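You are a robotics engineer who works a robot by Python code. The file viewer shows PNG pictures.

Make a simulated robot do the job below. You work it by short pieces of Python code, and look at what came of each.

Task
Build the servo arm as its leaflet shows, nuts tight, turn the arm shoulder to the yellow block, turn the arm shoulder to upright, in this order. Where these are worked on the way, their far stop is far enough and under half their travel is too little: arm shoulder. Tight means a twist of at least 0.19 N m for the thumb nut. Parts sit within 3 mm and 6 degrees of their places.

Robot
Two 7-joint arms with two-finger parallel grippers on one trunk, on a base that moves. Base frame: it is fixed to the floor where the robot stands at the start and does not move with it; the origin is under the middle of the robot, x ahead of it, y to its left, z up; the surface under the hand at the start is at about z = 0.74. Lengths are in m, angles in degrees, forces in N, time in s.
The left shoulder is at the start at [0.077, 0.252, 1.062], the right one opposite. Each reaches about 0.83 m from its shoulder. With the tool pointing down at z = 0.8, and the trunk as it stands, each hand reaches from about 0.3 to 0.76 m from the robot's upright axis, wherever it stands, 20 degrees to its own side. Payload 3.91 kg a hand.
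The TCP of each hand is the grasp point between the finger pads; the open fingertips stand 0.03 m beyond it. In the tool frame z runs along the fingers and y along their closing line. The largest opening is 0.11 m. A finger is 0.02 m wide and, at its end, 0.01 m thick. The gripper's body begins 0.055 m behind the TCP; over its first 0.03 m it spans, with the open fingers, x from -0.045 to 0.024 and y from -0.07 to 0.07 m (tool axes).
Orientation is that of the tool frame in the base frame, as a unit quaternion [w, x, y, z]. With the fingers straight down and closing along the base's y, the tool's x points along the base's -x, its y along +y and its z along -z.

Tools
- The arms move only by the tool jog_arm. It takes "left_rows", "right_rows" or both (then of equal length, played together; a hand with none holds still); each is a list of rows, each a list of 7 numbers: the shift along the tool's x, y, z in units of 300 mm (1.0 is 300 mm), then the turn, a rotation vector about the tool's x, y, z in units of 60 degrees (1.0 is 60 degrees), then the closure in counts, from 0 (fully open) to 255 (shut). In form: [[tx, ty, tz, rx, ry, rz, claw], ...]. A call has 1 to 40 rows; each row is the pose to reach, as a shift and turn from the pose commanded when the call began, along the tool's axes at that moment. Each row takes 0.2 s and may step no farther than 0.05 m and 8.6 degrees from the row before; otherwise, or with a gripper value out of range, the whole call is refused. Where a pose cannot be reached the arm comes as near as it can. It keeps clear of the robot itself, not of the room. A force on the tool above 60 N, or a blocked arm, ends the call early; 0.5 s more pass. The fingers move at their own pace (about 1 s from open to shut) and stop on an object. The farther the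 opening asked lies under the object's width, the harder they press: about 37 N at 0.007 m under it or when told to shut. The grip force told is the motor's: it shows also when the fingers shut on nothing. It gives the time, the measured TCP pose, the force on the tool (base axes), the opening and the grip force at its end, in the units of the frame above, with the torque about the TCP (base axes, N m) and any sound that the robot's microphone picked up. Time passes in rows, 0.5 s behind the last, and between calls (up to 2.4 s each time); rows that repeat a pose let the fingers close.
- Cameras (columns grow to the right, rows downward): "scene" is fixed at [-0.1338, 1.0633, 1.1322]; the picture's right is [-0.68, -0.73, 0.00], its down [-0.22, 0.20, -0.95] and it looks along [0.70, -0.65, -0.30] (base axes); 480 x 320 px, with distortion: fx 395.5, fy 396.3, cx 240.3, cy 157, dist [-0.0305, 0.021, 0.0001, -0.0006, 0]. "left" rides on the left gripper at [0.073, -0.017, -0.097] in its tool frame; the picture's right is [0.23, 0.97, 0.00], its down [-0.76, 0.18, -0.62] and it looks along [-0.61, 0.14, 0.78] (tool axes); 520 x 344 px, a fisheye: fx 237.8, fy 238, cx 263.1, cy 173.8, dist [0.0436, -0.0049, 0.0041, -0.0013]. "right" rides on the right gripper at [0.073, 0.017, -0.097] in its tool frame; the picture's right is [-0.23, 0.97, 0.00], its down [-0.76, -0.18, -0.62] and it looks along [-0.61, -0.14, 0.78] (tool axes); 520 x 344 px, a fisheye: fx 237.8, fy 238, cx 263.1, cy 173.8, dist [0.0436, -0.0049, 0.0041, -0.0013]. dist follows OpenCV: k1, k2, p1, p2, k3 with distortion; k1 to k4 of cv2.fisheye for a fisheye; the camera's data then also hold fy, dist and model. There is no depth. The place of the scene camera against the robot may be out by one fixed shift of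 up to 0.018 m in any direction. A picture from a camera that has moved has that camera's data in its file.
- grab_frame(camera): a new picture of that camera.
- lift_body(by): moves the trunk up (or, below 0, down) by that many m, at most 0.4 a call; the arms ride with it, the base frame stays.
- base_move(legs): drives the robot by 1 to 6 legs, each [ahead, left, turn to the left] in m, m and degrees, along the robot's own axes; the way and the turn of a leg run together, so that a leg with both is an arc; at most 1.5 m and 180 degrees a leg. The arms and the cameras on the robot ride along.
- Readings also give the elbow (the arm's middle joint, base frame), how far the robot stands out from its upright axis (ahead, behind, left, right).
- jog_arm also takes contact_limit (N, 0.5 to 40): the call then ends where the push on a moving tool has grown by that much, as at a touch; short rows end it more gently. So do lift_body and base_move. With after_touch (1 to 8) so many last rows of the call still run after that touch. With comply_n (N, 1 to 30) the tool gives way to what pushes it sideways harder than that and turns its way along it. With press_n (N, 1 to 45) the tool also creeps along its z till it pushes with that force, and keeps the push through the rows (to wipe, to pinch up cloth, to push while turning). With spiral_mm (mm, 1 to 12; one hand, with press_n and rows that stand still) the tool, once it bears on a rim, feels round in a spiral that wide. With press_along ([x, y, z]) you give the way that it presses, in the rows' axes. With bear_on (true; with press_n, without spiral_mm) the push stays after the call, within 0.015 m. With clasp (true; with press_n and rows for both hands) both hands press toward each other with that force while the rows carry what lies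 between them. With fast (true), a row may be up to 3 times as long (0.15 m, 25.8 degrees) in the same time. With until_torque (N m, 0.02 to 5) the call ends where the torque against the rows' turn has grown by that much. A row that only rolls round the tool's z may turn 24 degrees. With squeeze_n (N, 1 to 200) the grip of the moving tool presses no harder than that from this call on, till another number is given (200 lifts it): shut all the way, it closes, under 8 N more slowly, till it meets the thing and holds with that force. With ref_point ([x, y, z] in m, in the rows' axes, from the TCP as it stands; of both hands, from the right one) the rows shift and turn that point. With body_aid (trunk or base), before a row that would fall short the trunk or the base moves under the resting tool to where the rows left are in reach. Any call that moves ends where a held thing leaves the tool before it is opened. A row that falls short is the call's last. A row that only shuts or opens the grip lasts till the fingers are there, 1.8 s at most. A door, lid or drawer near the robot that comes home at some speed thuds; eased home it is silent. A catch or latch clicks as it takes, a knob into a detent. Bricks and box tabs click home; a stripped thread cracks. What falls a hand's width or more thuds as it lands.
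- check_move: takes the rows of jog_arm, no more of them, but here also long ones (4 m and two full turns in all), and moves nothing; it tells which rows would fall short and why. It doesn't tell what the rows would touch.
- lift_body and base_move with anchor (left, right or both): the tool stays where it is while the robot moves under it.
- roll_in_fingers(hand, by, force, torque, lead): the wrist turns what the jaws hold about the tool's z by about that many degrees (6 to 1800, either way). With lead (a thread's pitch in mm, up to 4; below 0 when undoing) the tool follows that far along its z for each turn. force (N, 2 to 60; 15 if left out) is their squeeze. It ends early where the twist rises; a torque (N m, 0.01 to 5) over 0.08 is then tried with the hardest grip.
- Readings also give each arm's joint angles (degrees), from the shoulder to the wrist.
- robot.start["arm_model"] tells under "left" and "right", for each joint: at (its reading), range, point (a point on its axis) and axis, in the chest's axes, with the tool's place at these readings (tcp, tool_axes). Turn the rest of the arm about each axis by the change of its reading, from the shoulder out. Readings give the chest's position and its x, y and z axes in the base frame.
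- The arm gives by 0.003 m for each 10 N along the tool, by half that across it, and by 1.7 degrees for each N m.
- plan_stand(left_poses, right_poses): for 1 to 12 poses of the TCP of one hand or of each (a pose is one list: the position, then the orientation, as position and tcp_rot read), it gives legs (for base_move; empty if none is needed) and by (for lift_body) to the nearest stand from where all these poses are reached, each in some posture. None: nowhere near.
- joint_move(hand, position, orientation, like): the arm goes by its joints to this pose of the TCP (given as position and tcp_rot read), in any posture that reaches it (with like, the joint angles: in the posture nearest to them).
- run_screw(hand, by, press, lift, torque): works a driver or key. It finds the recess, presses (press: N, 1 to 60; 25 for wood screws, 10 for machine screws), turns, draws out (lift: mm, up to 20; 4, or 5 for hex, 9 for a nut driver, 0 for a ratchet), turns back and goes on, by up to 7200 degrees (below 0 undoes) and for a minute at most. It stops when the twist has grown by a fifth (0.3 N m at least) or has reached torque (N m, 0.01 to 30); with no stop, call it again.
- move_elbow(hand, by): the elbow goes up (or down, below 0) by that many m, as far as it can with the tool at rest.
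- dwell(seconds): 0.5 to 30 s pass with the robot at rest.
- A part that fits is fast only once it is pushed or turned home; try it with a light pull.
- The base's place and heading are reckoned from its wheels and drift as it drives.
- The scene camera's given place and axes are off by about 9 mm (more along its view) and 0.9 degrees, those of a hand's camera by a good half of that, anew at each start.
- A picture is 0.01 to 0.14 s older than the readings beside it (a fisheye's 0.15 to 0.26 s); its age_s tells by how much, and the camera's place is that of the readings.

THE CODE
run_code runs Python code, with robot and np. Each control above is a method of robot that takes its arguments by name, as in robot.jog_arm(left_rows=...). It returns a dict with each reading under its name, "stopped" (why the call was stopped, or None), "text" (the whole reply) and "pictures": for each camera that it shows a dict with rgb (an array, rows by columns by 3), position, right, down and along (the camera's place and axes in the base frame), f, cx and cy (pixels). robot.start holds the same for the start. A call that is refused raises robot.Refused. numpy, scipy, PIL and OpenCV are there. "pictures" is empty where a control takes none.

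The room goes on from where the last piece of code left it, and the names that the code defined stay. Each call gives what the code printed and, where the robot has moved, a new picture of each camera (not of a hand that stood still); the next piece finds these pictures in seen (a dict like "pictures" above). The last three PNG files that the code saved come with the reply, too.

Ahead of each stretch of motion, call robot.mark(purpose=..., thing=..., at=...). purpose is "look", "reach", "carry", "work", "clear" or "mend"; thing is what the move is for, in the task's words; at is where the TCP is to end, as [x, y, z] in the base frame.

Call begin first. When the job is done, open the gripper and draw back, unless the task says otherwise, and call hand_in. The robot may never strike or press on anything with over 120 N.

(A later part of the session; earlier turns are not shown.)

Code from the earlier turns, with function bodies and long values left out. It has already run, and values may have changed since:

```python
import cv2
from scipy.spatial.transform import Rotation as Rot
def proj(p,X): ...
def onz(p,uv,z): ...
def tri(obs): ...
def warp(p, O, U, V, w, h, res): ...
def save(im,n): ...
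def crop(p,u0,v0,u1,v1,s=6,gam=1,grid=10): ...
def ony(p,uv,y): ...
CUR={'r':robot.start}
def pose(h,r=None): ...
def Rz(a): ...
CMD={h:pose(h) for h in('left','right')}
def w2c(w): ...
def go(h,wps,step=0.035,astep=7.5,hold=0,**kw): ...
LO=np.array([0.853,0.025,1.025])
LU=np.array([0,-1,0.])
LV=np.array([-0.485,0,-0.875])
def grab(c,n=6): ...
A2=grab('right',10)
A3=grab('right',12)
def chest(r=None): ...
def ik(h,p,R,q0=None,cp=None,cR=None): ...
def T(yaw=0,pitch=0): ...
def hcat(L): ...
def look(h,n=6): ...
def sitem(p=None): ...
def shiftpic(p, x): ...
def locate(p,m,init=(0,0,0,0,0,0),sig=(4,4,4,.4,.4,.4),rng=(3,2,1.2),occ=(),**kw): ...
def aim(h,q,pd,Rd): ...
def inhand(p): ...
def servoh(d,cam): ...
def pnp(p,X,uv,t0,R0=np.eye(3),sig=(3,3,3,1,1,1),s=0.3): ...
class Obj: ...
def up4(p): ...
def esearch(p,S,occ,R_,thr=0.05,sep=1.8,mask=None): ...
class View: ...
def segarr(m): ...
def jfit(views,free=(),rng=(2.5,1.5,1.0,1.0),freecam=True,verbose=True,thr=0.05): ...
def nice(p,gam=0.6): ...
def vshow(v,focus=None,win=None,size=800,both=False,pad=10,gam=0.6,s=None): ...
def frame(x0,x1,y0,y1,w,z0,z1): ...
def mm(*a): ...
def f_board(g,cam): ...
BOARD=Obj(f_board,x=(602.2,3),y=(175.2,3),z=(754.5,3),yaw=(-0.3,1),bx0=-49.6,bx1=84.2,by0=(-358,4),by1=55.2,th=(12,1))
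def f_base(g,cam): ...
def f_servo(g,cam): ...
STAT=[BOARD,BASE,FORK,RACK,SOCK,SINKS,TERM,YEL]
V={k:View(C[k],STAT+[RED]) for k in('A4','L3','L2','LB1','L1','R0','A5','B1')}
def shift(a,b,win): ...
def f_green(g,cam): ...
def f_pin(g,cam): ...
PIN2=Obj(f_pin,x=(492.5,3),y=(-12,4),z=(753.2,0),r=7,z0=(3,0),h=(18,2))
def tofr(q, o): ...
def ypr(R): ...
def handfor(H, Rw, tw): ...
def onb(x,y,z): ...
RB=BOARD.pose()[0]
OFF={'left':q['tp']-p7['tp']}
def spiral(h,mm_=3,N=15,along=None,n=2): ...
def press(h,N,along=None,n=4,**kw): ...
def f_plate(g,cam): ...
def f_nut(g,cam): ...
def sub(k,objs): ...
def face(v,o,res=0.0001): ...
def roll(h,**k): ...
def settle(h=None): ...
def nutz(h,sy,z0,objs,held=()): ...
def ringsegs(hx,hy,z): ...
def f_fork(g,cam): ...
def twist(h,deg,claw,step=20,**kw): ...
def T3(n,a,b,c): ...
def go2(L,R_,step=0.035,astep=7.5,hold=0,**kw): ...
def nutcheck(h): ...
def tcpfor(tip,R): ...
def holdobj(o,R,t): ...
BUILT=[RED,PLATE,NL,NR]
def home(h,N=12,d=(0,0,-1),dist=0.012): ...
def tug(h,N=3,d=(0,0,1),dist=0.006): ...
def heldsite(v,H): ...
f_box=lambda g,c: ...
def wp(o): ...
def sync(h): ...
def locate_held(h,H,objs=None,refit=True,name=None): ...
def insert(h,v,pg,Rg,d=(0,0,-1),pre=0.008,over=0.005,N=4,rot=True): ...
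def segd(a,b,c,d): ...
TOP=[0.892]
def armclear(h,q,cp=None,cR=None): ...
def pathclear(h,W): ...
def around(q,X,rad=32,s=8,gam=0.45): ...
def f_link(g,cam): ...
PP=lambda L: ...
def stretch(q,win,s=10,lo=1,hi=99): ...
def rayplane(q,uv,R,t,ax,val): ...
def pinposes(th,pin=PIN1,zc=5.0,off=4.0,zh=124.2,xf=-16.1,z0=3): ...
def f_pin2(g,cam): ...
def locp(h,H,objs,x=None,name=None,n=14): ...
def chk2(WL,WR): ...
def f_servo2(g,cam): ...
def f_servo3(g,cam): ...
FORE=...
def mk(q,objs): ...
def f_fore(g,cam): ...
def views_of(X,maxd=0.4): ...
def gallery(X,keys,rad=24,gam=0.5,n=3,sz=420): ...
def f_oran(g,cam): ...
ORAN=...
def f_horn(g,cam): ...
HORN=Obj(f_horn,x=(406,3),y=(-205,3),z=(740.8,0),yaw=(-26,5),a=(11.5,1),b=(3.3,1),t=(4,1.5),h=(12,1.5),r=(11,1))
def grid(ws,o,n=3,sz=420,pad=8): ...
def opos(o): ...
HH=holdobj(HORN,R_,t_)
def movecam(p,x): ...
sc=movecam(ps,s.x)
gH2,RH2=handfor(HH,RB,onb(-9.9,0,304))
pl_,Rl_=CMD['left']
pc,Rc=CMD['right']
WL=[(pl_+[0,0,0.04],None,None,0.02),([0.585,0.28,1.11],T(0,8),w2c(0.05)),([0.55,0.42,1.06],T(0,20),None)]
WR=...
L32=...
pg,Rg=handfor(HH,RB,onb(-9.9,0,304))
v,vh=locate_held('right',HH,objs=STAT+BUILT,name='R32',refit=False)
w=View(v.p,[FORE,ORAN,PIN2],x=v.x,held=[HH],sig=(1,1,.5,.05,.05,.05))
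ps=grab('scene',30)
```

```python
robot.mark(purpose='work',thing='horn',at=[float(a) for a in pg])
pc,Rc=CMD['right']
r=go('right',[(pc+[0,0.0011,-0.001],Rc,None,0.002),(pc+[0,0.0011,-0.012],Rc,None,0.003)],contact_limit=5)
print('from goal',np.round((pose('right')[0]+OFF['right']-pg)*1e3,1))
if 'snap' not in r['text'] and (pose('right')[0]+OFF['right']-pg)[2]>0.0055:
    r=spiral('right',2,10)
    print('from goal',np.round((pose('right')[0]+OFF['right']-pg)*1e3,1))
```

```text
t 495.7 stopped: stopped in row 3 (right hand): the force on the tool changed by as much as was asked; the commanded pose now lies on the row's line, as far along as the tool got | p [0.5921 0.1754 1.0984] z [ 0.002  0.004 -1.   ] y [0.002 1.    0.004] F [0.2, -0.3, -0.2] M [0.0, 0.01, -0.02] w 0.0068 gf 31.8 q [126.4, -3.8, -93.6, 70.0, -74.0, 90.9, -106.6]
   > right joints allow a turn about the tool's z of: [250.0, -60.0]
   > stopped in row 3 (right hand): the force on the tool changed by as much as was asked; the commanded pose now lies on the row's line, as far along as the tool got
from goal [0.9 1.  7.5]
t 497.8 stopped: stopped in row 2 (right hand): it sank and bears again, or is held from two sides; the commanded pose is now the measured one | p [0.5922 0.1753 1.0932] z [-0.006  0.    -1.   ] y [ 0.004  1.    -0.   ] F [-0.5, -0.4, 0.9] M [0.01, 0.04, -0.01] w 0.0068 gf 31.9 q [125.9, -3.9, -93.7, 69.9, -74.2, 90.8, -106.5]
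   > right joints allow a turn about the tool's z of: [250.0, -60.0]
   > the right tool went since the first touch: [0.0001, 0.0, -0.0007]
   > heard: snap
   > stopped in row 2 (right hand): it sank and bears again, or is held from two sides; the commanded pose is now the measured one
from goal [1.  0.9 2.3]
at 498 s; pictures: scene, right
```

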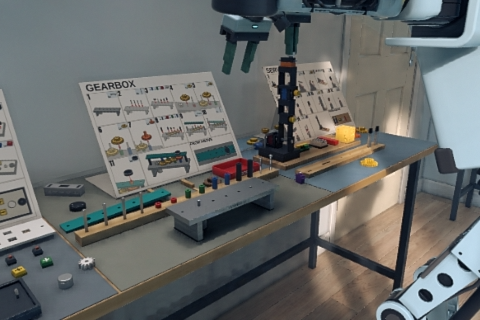

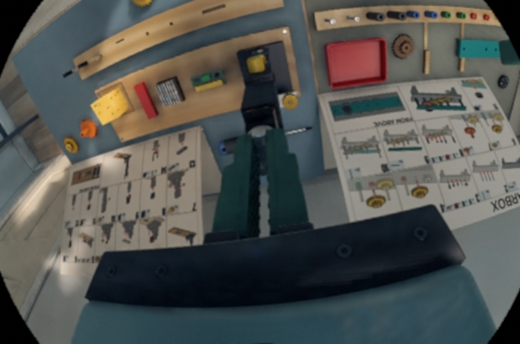

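```python
r=home('right',14); r=tug('right',3)
v,vh=locate_held('right',HH,objs=STAT+BUILT,name='R33',refit=False); Rw,tw=heldsite(v,HH)
ps=grab('scene',30); save(crop(ps,272,35,312,75,20,gam=0.6),'a.png')
w=View(L32,STAT+BUILT,sig=(1.5,1.5,1.5,.15,.15,.15)); jfit([w],rng=(3,2,1.5,1)); V['L32']=w
save(crop(nice(w.q,0.6),340,70,510,260,6),'b.png')
```

```text
t 499.0 stopped: stopped in row 4 (right hand): the force on the tool changed by as much as was asked; the commanded pose now lies on the row's line, as far along as the tool got | p [0.5923 0.1754 1.0932] z [-0.006  0.    -1.   ] y [ 0.004  1.    -0.   ] F [-2.9, -0.1, -0.7] M [-0.01, 0.1, 0.0] w 0.0068 gf 32.0 q [125.8, -3.9, -93.6, 69.8, -74.3, 90.9, -106.6]
   > right joints allow a turn about the tool's z of: [250.0, -60.0]
   > stopped in row 4 (right hand): the force on the tool changed by as much as was asked; the commanded pose now lies on the row's line, as far along as the tool got
moved mm [0.1 0.1 0. ]
t 500.1 stopped: stopped in row 3 (right hand): the force on the tool changed by as much as was asked; the commanded pose now lies on the row's line, as far along as the tool got | p [0.5921 0.1753 1.0932] z [-0.004  0.002 -1.   ] y [0.004 1.    0.002] F [-0.4, 0.0, -0.4] M [0.0, 0.02, -0.02] w 0.0068 gf 31.5 q [125.8, -3.7, -93.6, 70.2, -74.4, 90.9, -106.3]
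   > right joints allow a turn about the tool's z of: [260.0, -60.0]
   > stopped in row 3 (right hand): the force on the tool changed by as much as was asked; the commanded pose now lies on the row's line, as far along as the tool got
moved mm [-0.2 -0.1  0. ]
view 0 [-0.01 -0.49  0.27  0.02 -0.19  0.02] sd [0.17 0.13 0.24 0.03 0.03 0.02] n 974 med 0.13
held part in site [-10.9   0.3 306.1] [-0.13  0.15 -0.15]
view 0 [ 1.16  1.58 -1.43 -0.14  0.04 -0.13] sd [0.3  0.48 0.23 0.07 0.04 0.05] n 539 med 0.2
at 500 s; pictures: scene, a.png, b.png
```

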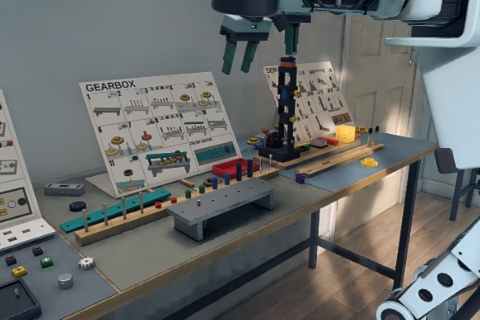

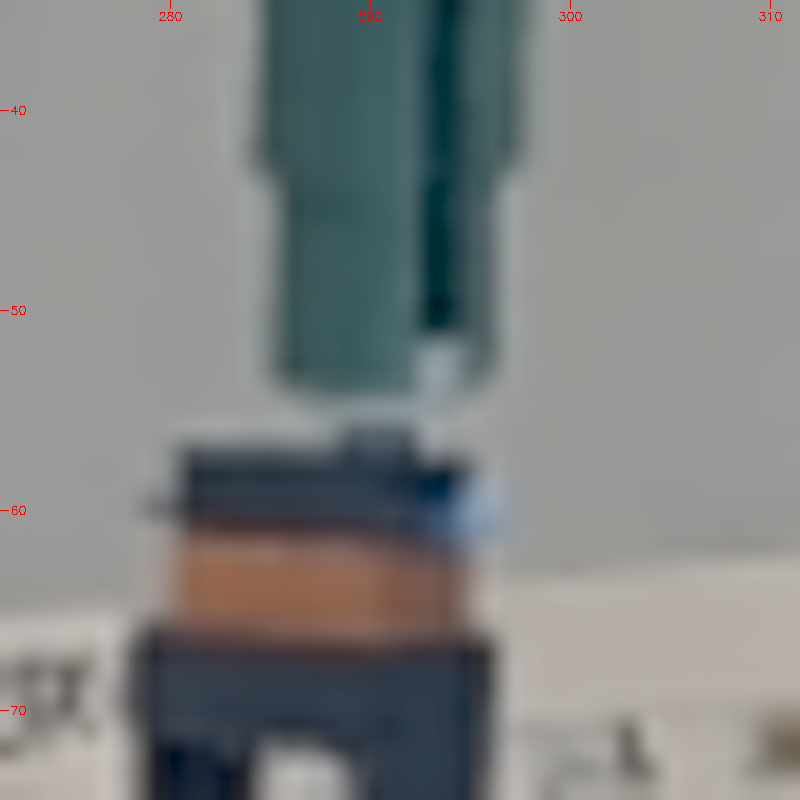

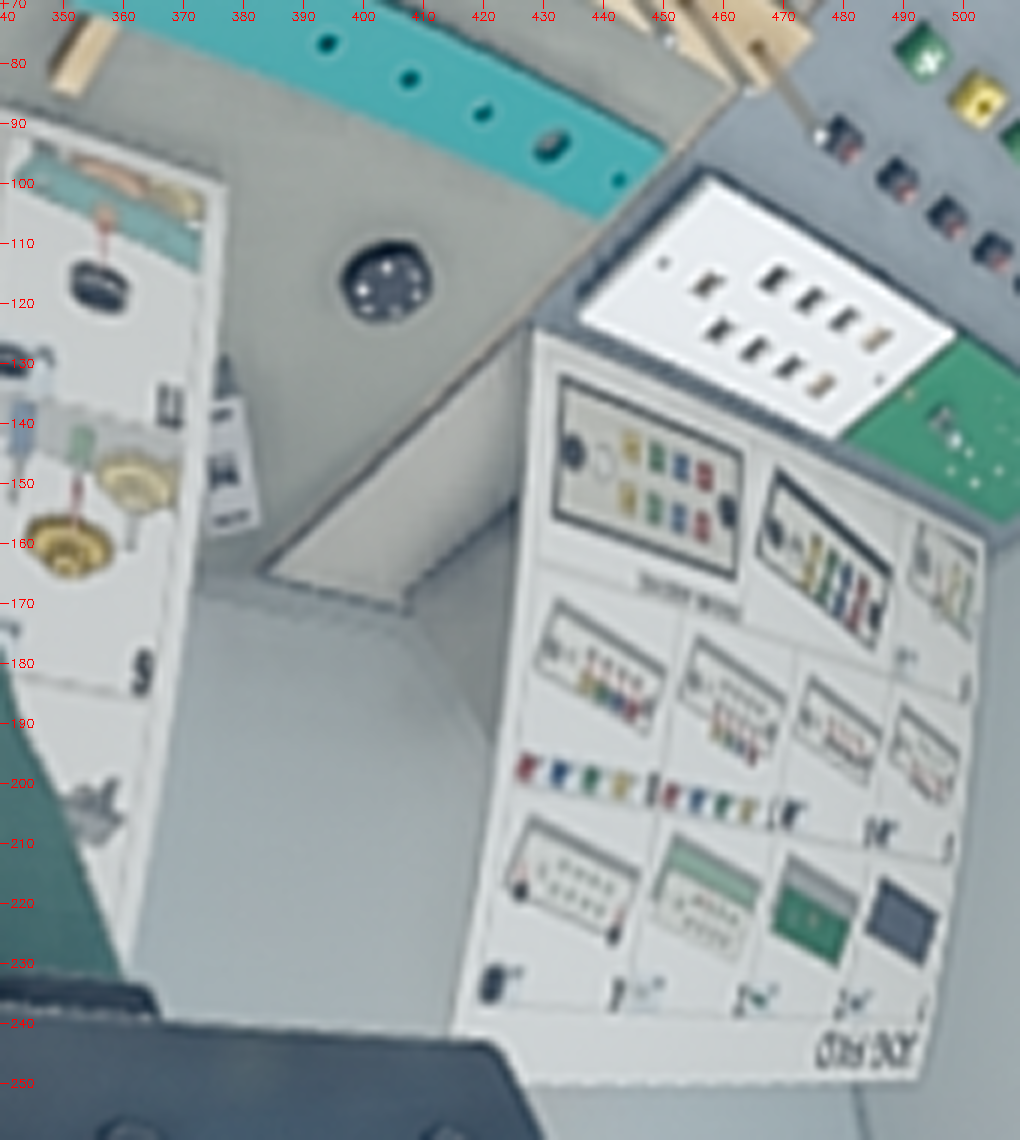

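```python
HORN.parent=BOARD; HORN.set(x=(-10.2,.5),y=(0.2,.3),z=(306,.7),yaw=(0,.5)); BUILT.append(HORN); TOP[0]=1.075
q=V['L32'].q; q1=V['L31'].q
print('body',tri([(q,(379.7,135.6)),(sc,(78.5,188.2))]),tri([(q,(382.5,157)),(sc,(43.5,187))]))
for z in(0.760,0.764): print(onz(q,[(379.7,135.6),(382.5,157)],z))
print('bottom near-left',onz(q,[(377.3,128.7)],0.7408))
print('jog BR',onz(q,[(428.5,123.5)],0.743),'foot back',onz(q,[(382.5,165),(408,171)],0.741),'gear BL',onz(q,[(377.3,100.5)],0.743))
print('jog top right',tri([(q,(413.3,250.5)),(q1,(489.5,273.5))]))
print('jog mid', [np.round(ony(q,[(421,190),(414.7,242)],y),3) for y in(0.862,)])
print('gear edge', np.round(ony(q,[(371,160),(360,230)],0.688),3))
print('wall',onz(q,[(373,167),(400,174)],0.741))
print('knob',onz(q,[(404,117)],0.757))
ps=grab('scene',20); save(crop(ps,190,0,330,90,9,gam=0.6),'a.png')
```

```text
body (array([0.77951232, 0.74243639, 0.75828375]), [1.6, 1.6]) (array([0.85093179, 0.80362516, 0.75733729]), [1.3, 1.3])
[[0.77618307 0.73896195 0.76      ]
 [0.84642279 0.79903598 0.76      ]]
[[0.77260107 0.73530897 0.764     ]
 [0.84207044 0.79472414 0.764     ]]
bottom near-left [[0.77416846 0.73565625 0.7408    ]]
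jog BR [[0.7050321  0.84909601 0.743     ]] foot back [[0.90078136 0.84474613 0.741     ]
 [0.89931474 0.9495985  0.741     ]] gear BL [[0.69694701 0.68320906 0.743     ]]
jog top right (array([0.85269834, 0.84751947, 1.00837316]), [0.5, 0.5])
jog mid [array([[0.802, 0.862, 0.872],
       [0.857, 0.862, 0.985]])]
gear edge [[0.769 0.688 0.847]
 [0.842 0.688 0.972]]
wall [[0.91983642 0.82258122 0.741     ]
 [0.92309728 0.93498017 0.741     ]]
knob [[0.7040267  0.75909954 0.757     ]]
at 500 s; pictures: a.png
```

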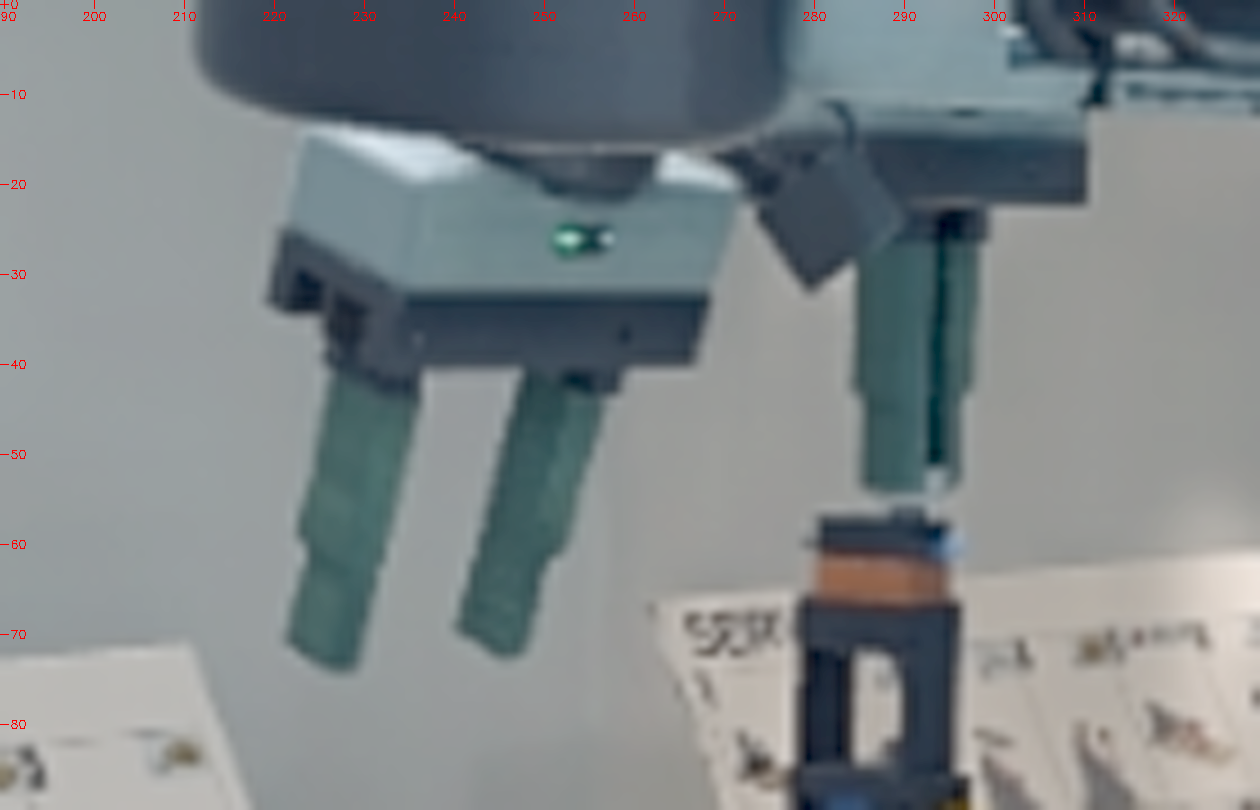

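```python
def boxpts(x0,x1,y0,y1,z0,z1,d=0.006):
    g=lambda a,b:np.linspace(a,b,max(2,int(np.ceil((b-a)/d))+1)); X,Y,Z=np.meshgrid(g(x0,x1),g(y0,y1),g(z0,z1),indexing='ij')
    m=(X==X.min())|(X==X.max())|(Y==Y.min())|(Y==Y.max())|(Z==Z.min())|(Z==Z.max()); return np.stack([X[m],Y[m],Z[m]],1)
def edgepts(x0,x1,y0,y1,z0,z1,d=0.003):
    P=boxpts(x0,x1,y0,y1,z0,z1,d); k=sum((np.isclose(P[:,i],a)|np.isclose(P[:,i],b)).astype(int) for i,(a,b) in enumerate([(x0,x1),(y0,y1),(z0,z1)])); return P[k>=2]
def cylpts(r,z0,z1,d=0.008):
    a=np.linspace(0,2*np.pi,36,endpoint=False); return np.array([[r*np.cos(t),r*np.sin(t),z] for z in np.arange(z0,z1+1e-6,d) for t in a])
def handpts(h,w,f=boxpts):
    s=-1 if h=='left' else 1
    Rc=np.array([[-0.23*s,0.97,0],[-0.76,-0.18*s,-0.62],[-0.61,-0.14*s,0.78]]).T
    cam=f(-0.016,0.016,-0.016,0.016,-0.034,0.002)@Rc.T+[0.073,0.017*s,-0.097]
    return dict(fing=np.vstack([f(-.01,.01,w/2,w/2+.0145,-.055,.029),f(-.01,.01,-w/2-.0145,-w/2,-.055,.029)]),body=f(-.045,.024,-.07,.07,-.105,-.055),cam=np.vstack([cam,f(.024,.075,-0.012+0.012*s,0.012+0.012*s,-.135,-.115)]),neck=cylpts(.04,-.16,-.105),wrist=cylpts(.055,-.30,-.16))
def overlay_hand(im_p,cam,h,win,s=6):
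    p_,R_=pose(h); im=crop(im_p,*win,s,gam=0.6)
    for k,P in handpts(h,CUR['r'][h+'_gripper_width'],edgepts).items():
        if k in('neck','wrist'): P=P[::3]
        for u in proj(cam,P@R_.T+p_): cv2.circle(im,(int((u[0]-win[0]+.5)*s),int((u[1]-win[1]+.5)*s)),1,(255,0,255),-1)
    return im
save(overlay_hand(ps,sc,'left',(190,0,330,90),9),'a.png')
```

```text
at 500 s; pictures: a.png
```

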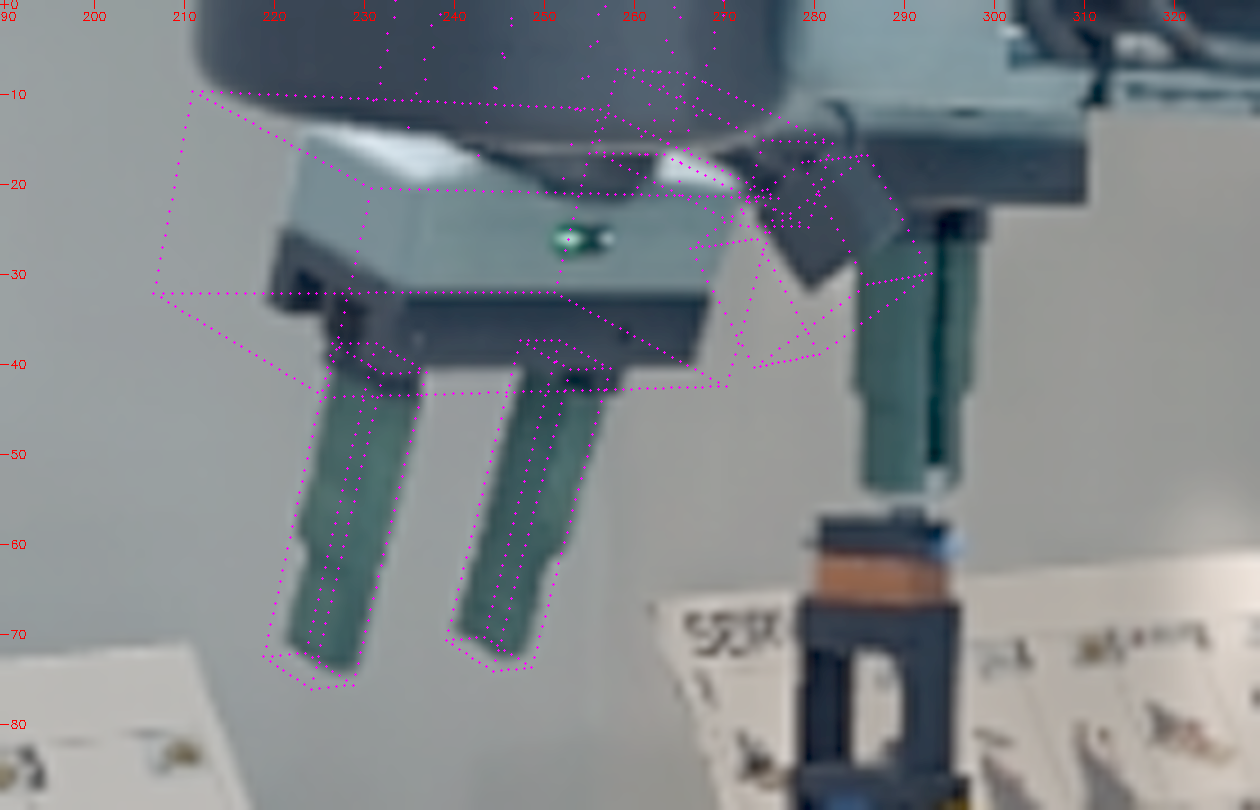

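```python
def handpts(h,w,f=boxpts,real=False):
    s=-1 if h=='left' else 1
    Rc=np.array([[-0.23*s,0.97,0],[-0.76,-0.18*s,-0.62],[-0.61,-0.14*s,0.78]]).T
    cam=f(-0.016,0.016,-0.016,0.016,-0.04,0.0)@Rc.T+[0.073,0.017*s,-0.097]
    body=np.vstack([f(-.026,.026,-.056,.056,-.108,-.057),f(-.045,-.02,-.03,.03,-.108,-.06)]) if real else f(-.045,.024,-.07,.07,-.105,-.055)
    return dict(fing=np.vstack([f(-.01,.01,w/2,w/2+.0145,-.055,.029),f(-.01,.01,-w/2-.0145,-w/2,-.055,.029)]),body=body,cam=np.vstack([cam,f(.024,.075,-0.012+0.012*s,0.012+0.012*s,-.14,-.115)]),neck=cylpts(.04,-.16,-.105),wrist=cylpts(.055,-.30,-.16))
LEAF=[(np.array([0.697,0.742]),np.array([0.848,1.009]),0.265,0.686),(np.array([0.705,0.742]),np.array([0.853,1.009]),0.847,1.25)]
def leafd(P):
    out=[]
    for a,b,y0,y1 in LEAF:
        d=b-a; t=np.clip(((P[:,[0,2]]-a)@d)/(d@d),0,1); dxz=np.linalg.norm(P[:,[0,2]]-a-t[:,None]*d,axis=1); dy=np.maximum(0,np.maximum(y0-P[:,1],P[:,1]-y1)); out.append(np.hypot(dxz,dy).min()-0.002)
    out.append(0.92-P[:,0].max()); return np.array(out)
HPTS={(h,re):np.vstack(list(handpts(h,0.046,real=re).values())) for h in('left','right') for re in(0,1)}
def clr(h,p,R,re=0): return leafd(HPTS[h,re]@R.T+p)
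cB=np.array([0.819,0.7555,0.7408]); psi=40.8; uB=np.array([np.cos(np.radians(psi)),np.sin(np.radians(psi)),0])
res=[]
for h in('left','right'):
  for yaw in(psi,psi-180):
    for pit in range(-30,31,10):
      for off in(-0.012,0,0.012):
        R=T(yaw,pit); g=tcpfor(cB+uB*off+[0,0,0.006+0.01*abs(np.sin(np.radians(pit)))],R)
        c0=clr(h,g,R).min(); best=(-1,)
        for dx in(-1.5,-1,-0.6,-0.3,0):
          for dy in(-0.1,0,0.1,0.2):
            d=np.array([dx,dy,1.0]); d/=np.linalg.norm(d)
            c=min(clr(h,g+[0,0,0.02]+d*s_,R).min() for s_ in np.arange(0,0.26,0.02))
            if c>best[0]: best=(c,dx,dy)
        res.append((min(c0,best[0]),c0,h,yaw,pit,off,best,clr(h,g,R,1).min()))
res.sort(key=lambda a:-a[0])
for r_ in res[:16]: print(np.round(r_[0],3),np.round(r_[1],3),*r_[2:6],np.round(r_[6],3),np.round(r_[7],3))
```

```text
0.004 0.013 right 40.8 0 0 [ 0.004 -0.6    0.1  ] 0.013
0.003 0.005 right 40.8 0 -0.012 [0.003 0.    0.2  ] 0.005
0.003 0.013 left -139.2 0 0.012 [0.003 0.    0.1  ] 0.013
0.003 0.003 left -139.2 10 0 [0.003 0.    0.1  ] 0.003
0.003 0.012 right 40.8 -10 -0.012 [ 0.003 -0.6    0.   ] 0.012
0.001 0.012 right 40.8 0 0.012 [ 0.001 -1.    -0.1  ] 0.02
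0.001 0.003 right 40.8 -10 0 [ 0.001  0.    -0.1  ] 0.003
-0.0 0.012 left -139.2 10 -0.012 [-0.   0.   0.1] 0.012
-0.001 -0.001 left -139.2 -10 0.012 [-0.001 -1.5    0.   ] -0.001
-0.001 -0.001 right 40.8 10 0.012 [ 0.001 -1.     0.2  ] -0.001
-0.001 -0.001 right -139.2 -10 0.012 [-0.001 -1.5    0.   ] -0.001
-0.001 -0.001 left -139.2 -10 0 [-0.001  0.    -0.1  ] -0.001
-0.001 -0.001 right 40.8 10 0 [-0.   0.   0.2] -0.001
-0.001 -0.001 right -139.2 -10 0 [-0.001  0.    -0.1  ] -0.001
-0.001 -0.001 right 40.8 20 0.012 [-0.001  0.     0.2  ] -0.001
-0.001 0.013 left -139.2 0 0 [-0.001  0.     0.2  ] 0.013
at 500 s; pictures: none, as the robot has not moved
```

```python
from scipy.optimize import minimize
HP_={(h,re):np.vstack([P[::2] for P in handpts(h,0.046,f=lambda *a:edgepts(*a,d=0.005),real=re).values()]) for h in('left','right') for re in(0,1)}
def clr(h,p,R,re=1): return leafd(HP_[h,re]@R.T+p)
def interp(wps,n=5):
    out=[]
    for (p0,R0_),(p1,R1_) in zip(wps[:-1],wps[1:]):
        rv=Rot.from_matrix(R0_.T@R1_).as_rotvec()
        for t in np.linspace(0,1,n+1)[:-1]: out.append((p0+(p1-p0)*t,R0_@Rot.from_rotvec(rv*t).as_matrix()))
    return out+[wps[-1]]
def mkpath(h,yaw,y0,x):
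    pit,off=x[0],x[1]*1e-3; R=T(yaw,pit); g=tcpfor(cB+uB*off+[0,0,0.005+0.01*abs(np.sin(np.radians(pit)))],R)
    return [(g,R),(g+[0,0,0.022],R),(g+np.array(x[2:5])*1e-3,T(y0+x[5],x[6])),(np.array([0.70,x[7]*1e-3,0.90]),T(y0+x[8],x[9])),(np.array([0.62,0.7665,0.97]),T(y0,x[9]))]
best={}
for h,yaw,y0,sg in(('left',psi-180,-180,-1),('right',psi,0,1),('left',psi,0,1)):
    f=lambda x:-min(clr(h,p,R).min() for p,R in interp(mkpath(h,yaw,y0,x),4))+1e-4*max(0,abs(x[1])-14)+1e-3*max(0,30-x[4])
    bs=None
    for p0 in(-8,0,8):
        x0=np.array([p0,0,-25,10,45,10,p0,766,0,10*sg]); s=minimize(f,x0,method='Nelder-Mead',options=dict(maxfev=700,initial_simplex=np.vstack([x0,x0+np.eye(10)*8])))
        if bs is None or s.fun<bs.fun: bs=s
    best[h,y0]=bs.x; P=mkpath(h,yaw,y0,bs.x)
    print(h,y0,np.round(-bs.fun,4),np.round(bs.x,1),'conservative',np.round(min(clr(h,p,R,0).min() for p,R in interp(P)),4))
    print([np.round(clr(h,p,R)*1e3).astype(int).tolist() for p,R in interp(P,2)])
```

```text
left -180 0.0168 [  0.3   4.7 -33.6  10.2  39.9  10.7  -1.3 769.5   4.8  -5.3] conservative -0.0005
[[17, 31, 18], [17, 30, 18], [17, 28, 18], [17, 20, 17], [21, 17, 24], [35, 22, 72], [67, 68, 119], [111, 117, 159], [161, 167, 198]]
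right 0 0.0218 [  0.1  14.2  -2.7   1.2  51.    0.4  -2.7 768.6  14.7  18.1] conservative 0.0056
[[22, 26, 34], [22, 26, 34], [22, 26, 34], [24, 25, 30], [22, 23, 24], [28, 36, 116], [64, 74, 189], [107, 118, 232], [159, 164, 276]]
left 0 -0.0011 [  4.9   1.7 -24.9  11.1  47.2  10.1   8.2 768.9   4.    9.5] conservative -0.0018
[[0, 38, 49], [-1, 37, 49], [-1, 36, 49], [6, 27, 67], [18, 21, 86], [37, 39, 135], [66, 70, 183], [110, 117, 224], [160, 166, 265]]
at 500 s; pictures: none, as the robot has not moved
```

```python
def PPq(p,R):
    x,y,z,w=Rot.from_matrix(R).as_quat(); return [float(a) for a in list(p)+[w,x,y,z]]
PL=mkpath('left',psi-180,-180,best['left',-180])
r_=robot.plan_stand(left_poses=[PPq(*w) for w in PL]); print(r_['text'])
cp,cR=chest(); base0=np.array([0.1076,0.0892,0])
def chest_at(bx,by,hd,dz=0): return np.array([bx,by,0])+Rz(hd)@(cp-base0)+[0,0,dz], Rz(hd)@cR
for bx,by,hd in[(0.2,0.3,0),(0.2,0.4,0),(0.2,0.5,0),(0.24,0.35,0),(0.24,0.45,0),(0.2,0.4,-15),(0.16,0.45,-20),(0.2,0.35,-20)]:
    c1,R1=chest_at(bx,by,hd); q0=np.array([100,30,-70,60,80,-100,-80.]); out=[]
    for w in PL[::-1]:
        q0,e=ik('left',w[0],w[1],q0=q0,cp=c1,cR=R1); out.append(e)
    print(bx,by,hd,q0,out)
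# robot's trunk against the table edge
print(ony(sc,[(436,150),(440,172)],0.09),ony(sc,[(436,150),(440,172)],0.17))
```

```text
legs: [[0.225, 0.15, 0.0]]
by: -0.1
0.2 0.3 0 [  87.   23.  -67.   11.   73.  -70. -153.] [0.0, 0.0, 0.0, 0.0, 4.9]
0.2 0.4 0 [  85.   28.  -76.   38.   75.  -73. -129.] [0.0, 0.0, 0.0, 0.0, 0.0]
0.2 0.5 0 [  85.   21.  -77.   44.   71.  -75. -117.] [0.0, 0.0, 0.0, 0.0, 0.0]
0.24 0.35 0 [  84.   40.  -80.   53.   78.  -71. -126.] [0.0, 0.0, 0.0, 0.0, 0.0]
0.24 0.45 0 [  82.   35.  -78.   61.   72.  -75. -112.] [0.0, 0.0, 0.0, 0.0, 0.0]
0.2 0.4 -15 [  83.   58.  -87.   65.   85.  -65. -116.] [0.0, 0.0, 0.0, 0.0, 0.0]
0.16 0.45 -20 [  83.   56.  -85.   61.   86.  -66. -114.] [0.0, 0.0, 0.0, 0.0, 0.0]
0.2 0.35 -20 [  86.   68.  -98.   65.   95.  -58. -123.] [0.0, 0.0, 0.0, 0.0, 0.0]
[[0.18932711 0.09       0.85372095]
 [0.1719604  0.09       0.80127783]] [[0.16065163 0.17       0.87664555]
 [0.14471045 0.17       0.82850716]]
at 500 s; pictures: scene
```

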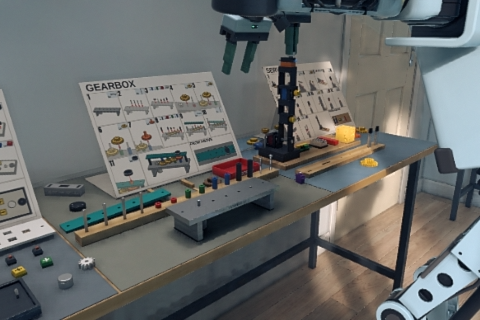

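```python
qL0=np.array([100,30,-70,60,80,-100,-80.]); qR0=np.array([115,30,-95,100,-85,85,-100.])
tests=[('left',*PL[0],qL0),('left',[0.591,0.175,1.125],T(-180,0),qL0),('left',[0.464,0.274,0.78],T(-10,0),[90,45,-100,120,55,-75,70]),('left',[0.591,0.175,1.15],T(0,0),[110,25,-80,90,95,-100,70]),
('right',[0.464,0.274,0.78],T(-10,0),qR0),('right',[0.491,-0.18,0.83],T(0,0),qR0),('right',[0.626,0.175,1.19],T(0,0),qR0),('right',[0.556,0.175,1.19],T(0,0),qR0)]
for st in[(0.16,0.40,-20),(0.17,0.36,-20),(0.18,0.36,-12),(0.15,0.36,-28),(0.19,0.38,-8)]:
    c1,R1=chest_at(*st); print(st)
    for h,p_,R_,q0 in tests:
        q_,e=ik(h,p_,R_,q0=q0,cp=c1,cR=R1); print('   ',h,np.round(p_,2),q_,e)
```

```text
(0.16, 0.4, -20)
    left [0.82 0.76 0.77] [  75.   58.  -72.   57.   82.  -69. -122.] 0.0
    left [0.59 0.18 1.12] [ 113.   -2.  -70.   73.   86. -110.  -84.] 0.0
    left [0.46 0.27 0.78] [ 79.  12. -96. 103.  56. -86. 105.] 0.0
    left [0.59 0.18 1.15] [ 122.   -1.  -79.   71.   97. -104.   95.] 0.0
    right [0.46 0.27 0.78] [  92.   14. -111.  107. -116.   73.  -89.] 0.0
    right [ 0.49 -0.18  0.83] [ 109.   57. -118.   84.  -90.   60. -171.] 8.8
    right [0.63 0.18 1.19] [ 130.   15.  -84.   76.  -75.  104. -136.] 0.0
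    right [0.56 0.18 1.19] [ 130.   23.  -82.   95.  -70.  103. -125.] 0.0
(0.17, 0.36, -20)
    left [0.82 0.76 0.77] [  73.   62.  -72.   56.   85.  -68. -127.] 0.0
    left [0.59 0.18 1.12] [ 112.    4.  -69.   85.   89. -111.  -79.] 0.0
    left [0.46 0.27 0.78] [ 77.  18. -97. 112.  54. -87. 107.] 0.0
    left [0.59 0.18 1.15] [ 122.    6.  -78.   83.  100. -104.  100.] 0.0
    right [0.46 0.27 0.78] [  91.    8. -111.  106. -117.   74.  -84.] 0.0
    right [ 0.49 -0.18  0.83] [ 102.   60. -106.   91.  -96.   65. -167.] 0.0
    right [0.63 0.18 1.19] [ 130.   11.  -84.   78.  -73.  103. -130.] 0.0
    right [0.56 0.18 1.19] [ 131.   19.  -81.   97.  -69.  102. -119.] 0.0
(0.18, 0.36, -12)
    left [0.82 0.76 0.77] [  79.   49.  -72.   48.   79.  -71. -129.] 0.0
    left [0.59 0.18 1.12] [ 113.   -6.  -70.   77.   88. -110.  -85.] 0.0
    left [0.46 0.27 0.78] [ 78.  10. -98. 107.  54. -87. 102.] 0.0
    left [0.59 0.18 1.15] [ 123.   -5.  -78.   75.   99. -104.   94.] 0.0
    right [0.46 0.27 0.78] [  89.   16. -111.  114. -121.   76.  -76.] 0.0
    right [ 0.49 -0.18  0.83] [ 102.   74. -109.  100.  -98.   63. -164.] 0.0
    right [0.63 0.18 1.19] [ 130.   23.  -84.   91.  -72.  103. -122.] 0.0
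    right [0.56 0.18 1.19] [ 132.   30.  -81.  107.  -67.  102. -111.] 0.0
(0.15, 0.36, -28)
    left [0.82 0.76 0.77] [  68.   71.  -73.   56.   93.  -63. -129.] 0.0
    left [0.59 0.18 1.12] [ 111.   15.  -68.   91.   90. -112.  -76.] 0.0
    left [0.46 0.27 0.78] [ 77.  27. -96. 116.  53. -85. 111.] 0.0
    left [0.59 0.18 1.15] [ 121.   17.  -78.   89.  100. -105.  103.] 0.0
    right [0.46 0.27 0.78] [  92.   -1. -111.   96. -112.   72.  -94.] 0.0
    right [ 0.49 -0.18  0.83] [ 105.   42. -111.   78.  -90.   65. -171.] 2.6
    right [0.63 0.18 1.19] [ 130.   -4.  -84.   60.  -76.  103. -142.] 0.0
    right [0.56 0.18 1.19] [ 130.    7.  -82.   83.  -72.  102. -128.] 0.0
(0.19, 0.38, -8)
    left [0.82 0.76 0.77] [  81.   43.  -74.   49.   77.  -72. -127.] 0.0
    left [0.59 0.18 1.12] [ 115.  -15.  -71.   69.   86. -108.  -88.] 0.0
    left [0.46 0.27 0.78] [ 77.   3. -99. 101.  55. -88. 100.] 0.0
    left [0.59 0.18 1.15] [ 124.  -14.  -78.   66.   98. -103.   91.] 0.0
    right [0.46 0.27 0.78] [  88.   23. -111.  120. -124.   77.  -73.] 0.0
    right [ 0.49 -0.18  0.83] [ 101.   83. -109.  101.  -98.   62. -168.] 0.0
    right [0.63 0.18 1.19] [ 131.   33.  -84.   98.  -70.  104. -119.] 0.0
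    right [0.56 0.18 1.19] [ 133.   39.  -81.  113.  -65.  103. -109.] 0.0
at 500 s; pictures: none, as the robot has not moved
```

```python
XF=[0.491,-0.157,0.79]; XP=[0.464,0.274,0.755]
for X in(XF,XP):
    for o in views_of(X,0.3): print(round(o[0],3),*o[1:])
    print()
save(gallery(XF,['R14','R15','R19','R20','R28','R6'],rad=55,sz=520),'a.png'); save(gallery(XP,[o[1] for o in views_of(XP,0.3)][:9],rad=24),'b.png')
save(hcat([warp(A3,LO+LU*0.085+LV*0.215,LU,LV,0.07,0.09,0.0001),warp(A2,LO+LU*0.165+LV*0.215,LU,LV,0.06,0.09,0.0001)]),'c.png')
```

```text
0.143 R1 [430.  74.] 51 63
0.167 R15 [145. 181.] 39 -49
0.181 R28 [390. 202.] 36 0
0.196 R14 [160. 143.] 48 -50
0.199 R24 [ 74. 201.] 37 -84
0.22 R23 [103. 186.] 44 -85
0.239 R20 [449. 147.] 35 40
0.24 R9 [ 39. 207.] 30 -85
0.24 R10 [ 39. 207.] 29 -85
0.255 R8 [ 65. 196.] 35 -86
0.262 B1 [297.  42.] 79 15
0.264 R19 [430. 125.] 41 41

0.158 L12 [292. 198.] 44 27
0.175 L7 [360. 116.] 57 62
0.183 L5 [354. 116.] 57 59
0.214 L4 [343.  82.] 65 64
0.225 L11 [290. 143.] 58 34
0.227 L8 [337.  84.] 66 65
0.234 L28 [279. 196.] 46 -67
0.25 L14 [419. 198.] 34 60
at 500 s; pictures: a.png, b.png, c.png
```

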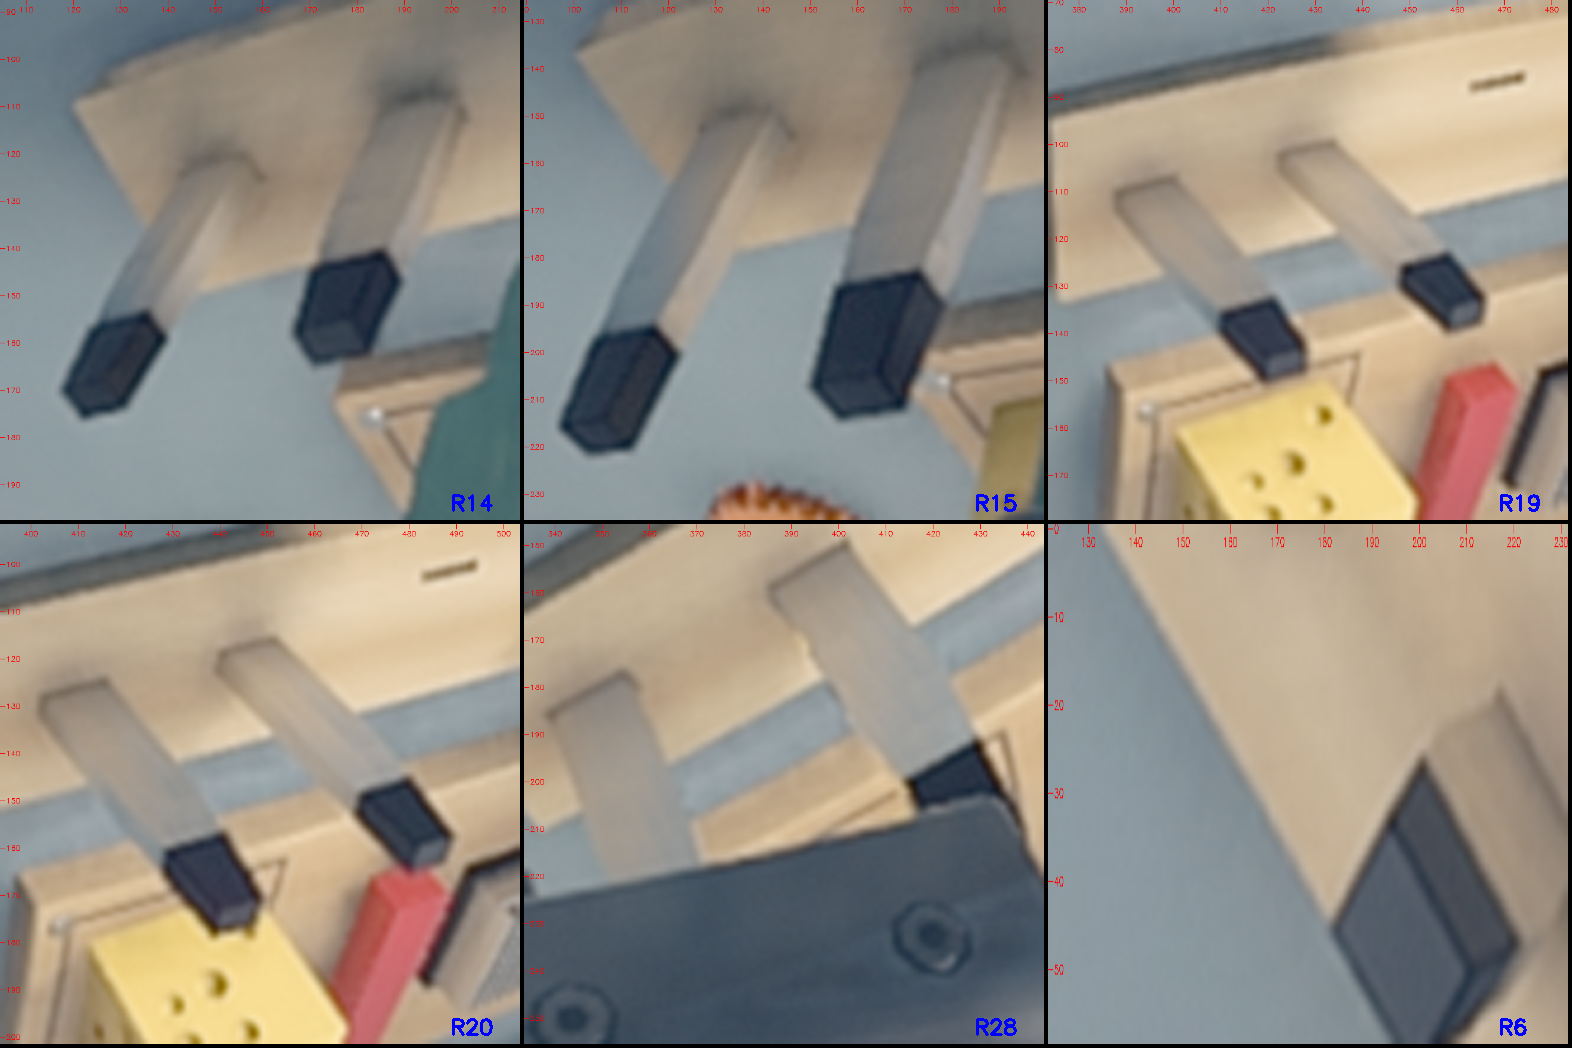

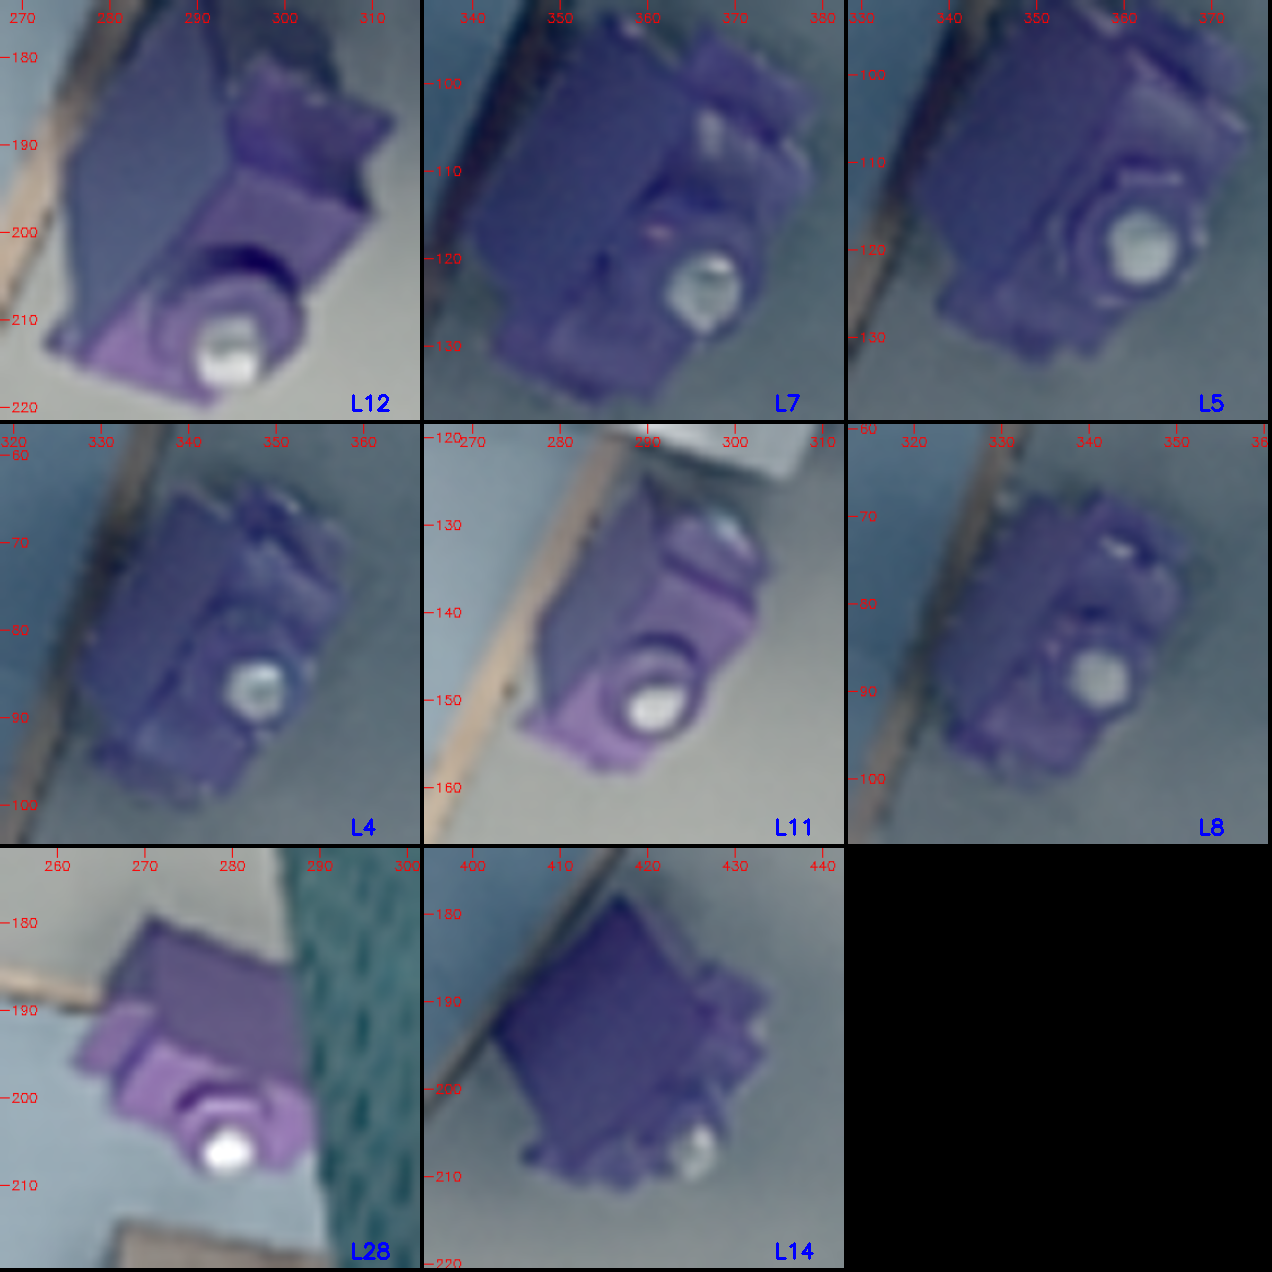

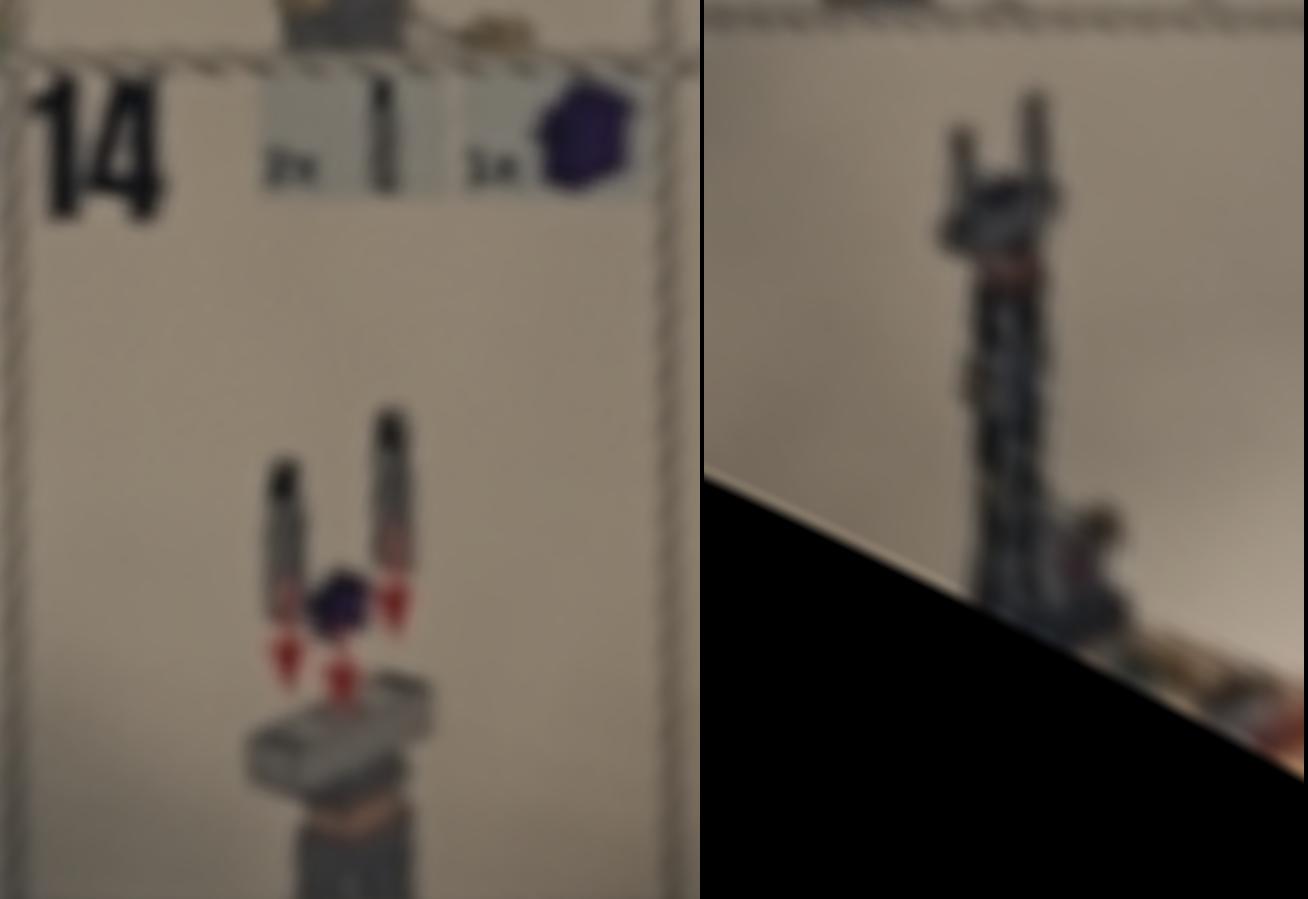

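```python
pc,Rc=CMD['right']
WR=[(pc+[0,0,0.03],None,None,0.02),([0.58,0.0,1.08],T(-30,0),w2c(0.024)),([0.573,-0.253,0.94],T(-70,0),None)]
WL=[([0.47,0.53,1.055],T(-35,10),None,0.022),([0.383,0.62,1.05],T(-70,0),w2c(0.046),0.022)]
if chk2(WL,WR):
    robot.mark(purpose='clear',thing='horn',at=[float(a) for a in WR[0][0]])
    r=go('right',[(pc,None,w2c(0.018))],hold=1)
    robot.mark(purpose='reach',thing='gripper body',at=[0.61,0.765,1.05])
    r=go2(WL,WR)
    print(r['stands out'],r['left_elbow'],r['right_elbow'])
    L33=seen if False else None
```

```text
every row is in reach
t 500.8 stopped: None | p [0.5921 0.174  1.0938] z [-0.004  0.002 -1.   ] y [0.004 1.    0.002] F [-0.3, 0.6, 0.4] M [-0.04, -0.02, 0.0] w 0.0176 gf 0.1 q [125.8, -3.7, -93.6, 70.1, -74.4, 90.9, -106.5]
   > right joints allow a turn about the tool's z of: [260.0, -60.0]
t 504.7 stopped: None | p [0.3804 0.6184 1.0505] z [-0.     0.003 -1.   ] y [0.938 0.348 0.   ] F [0.3, 0.4, 0.2] M [0.01, 0.01, 0.0] w 0.0456 gf 0.1 q [109.8, 108.8, -78.8, 123.1, 95.6, -98.0, -54.9]
   > left joints allow a turn about the tool's z of: [110.0, -220.0]
   > right joints allow a turn about the tool's z of: [230.0, -100.0]
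t 504.7 stopped: None | p [ 0.5726 -0.2545  0.9433] z [ 0.003  0.    -1.   ] y [0.941 0.339 0.003] F [0.2, 0.4, -0.3] M [-0.01, -0.07, -0.03] w 0.024 gf 0.0 q [119.5, 61.9, -110.0, 107.2, -90.1, 76.6, -65.3]
   > left joints allow a turn about the tool's z of: [110.0, -220.0]
   > right joints allow a turn about the tool's z of: [230.0, -100.0]
[0.525, 0.28, 0.638, 0.607] [0.0809, 0.6659, 1.1957] [0.335, -0.4437, 1.2002]
at 505 s; pictures: scene, right, left
```

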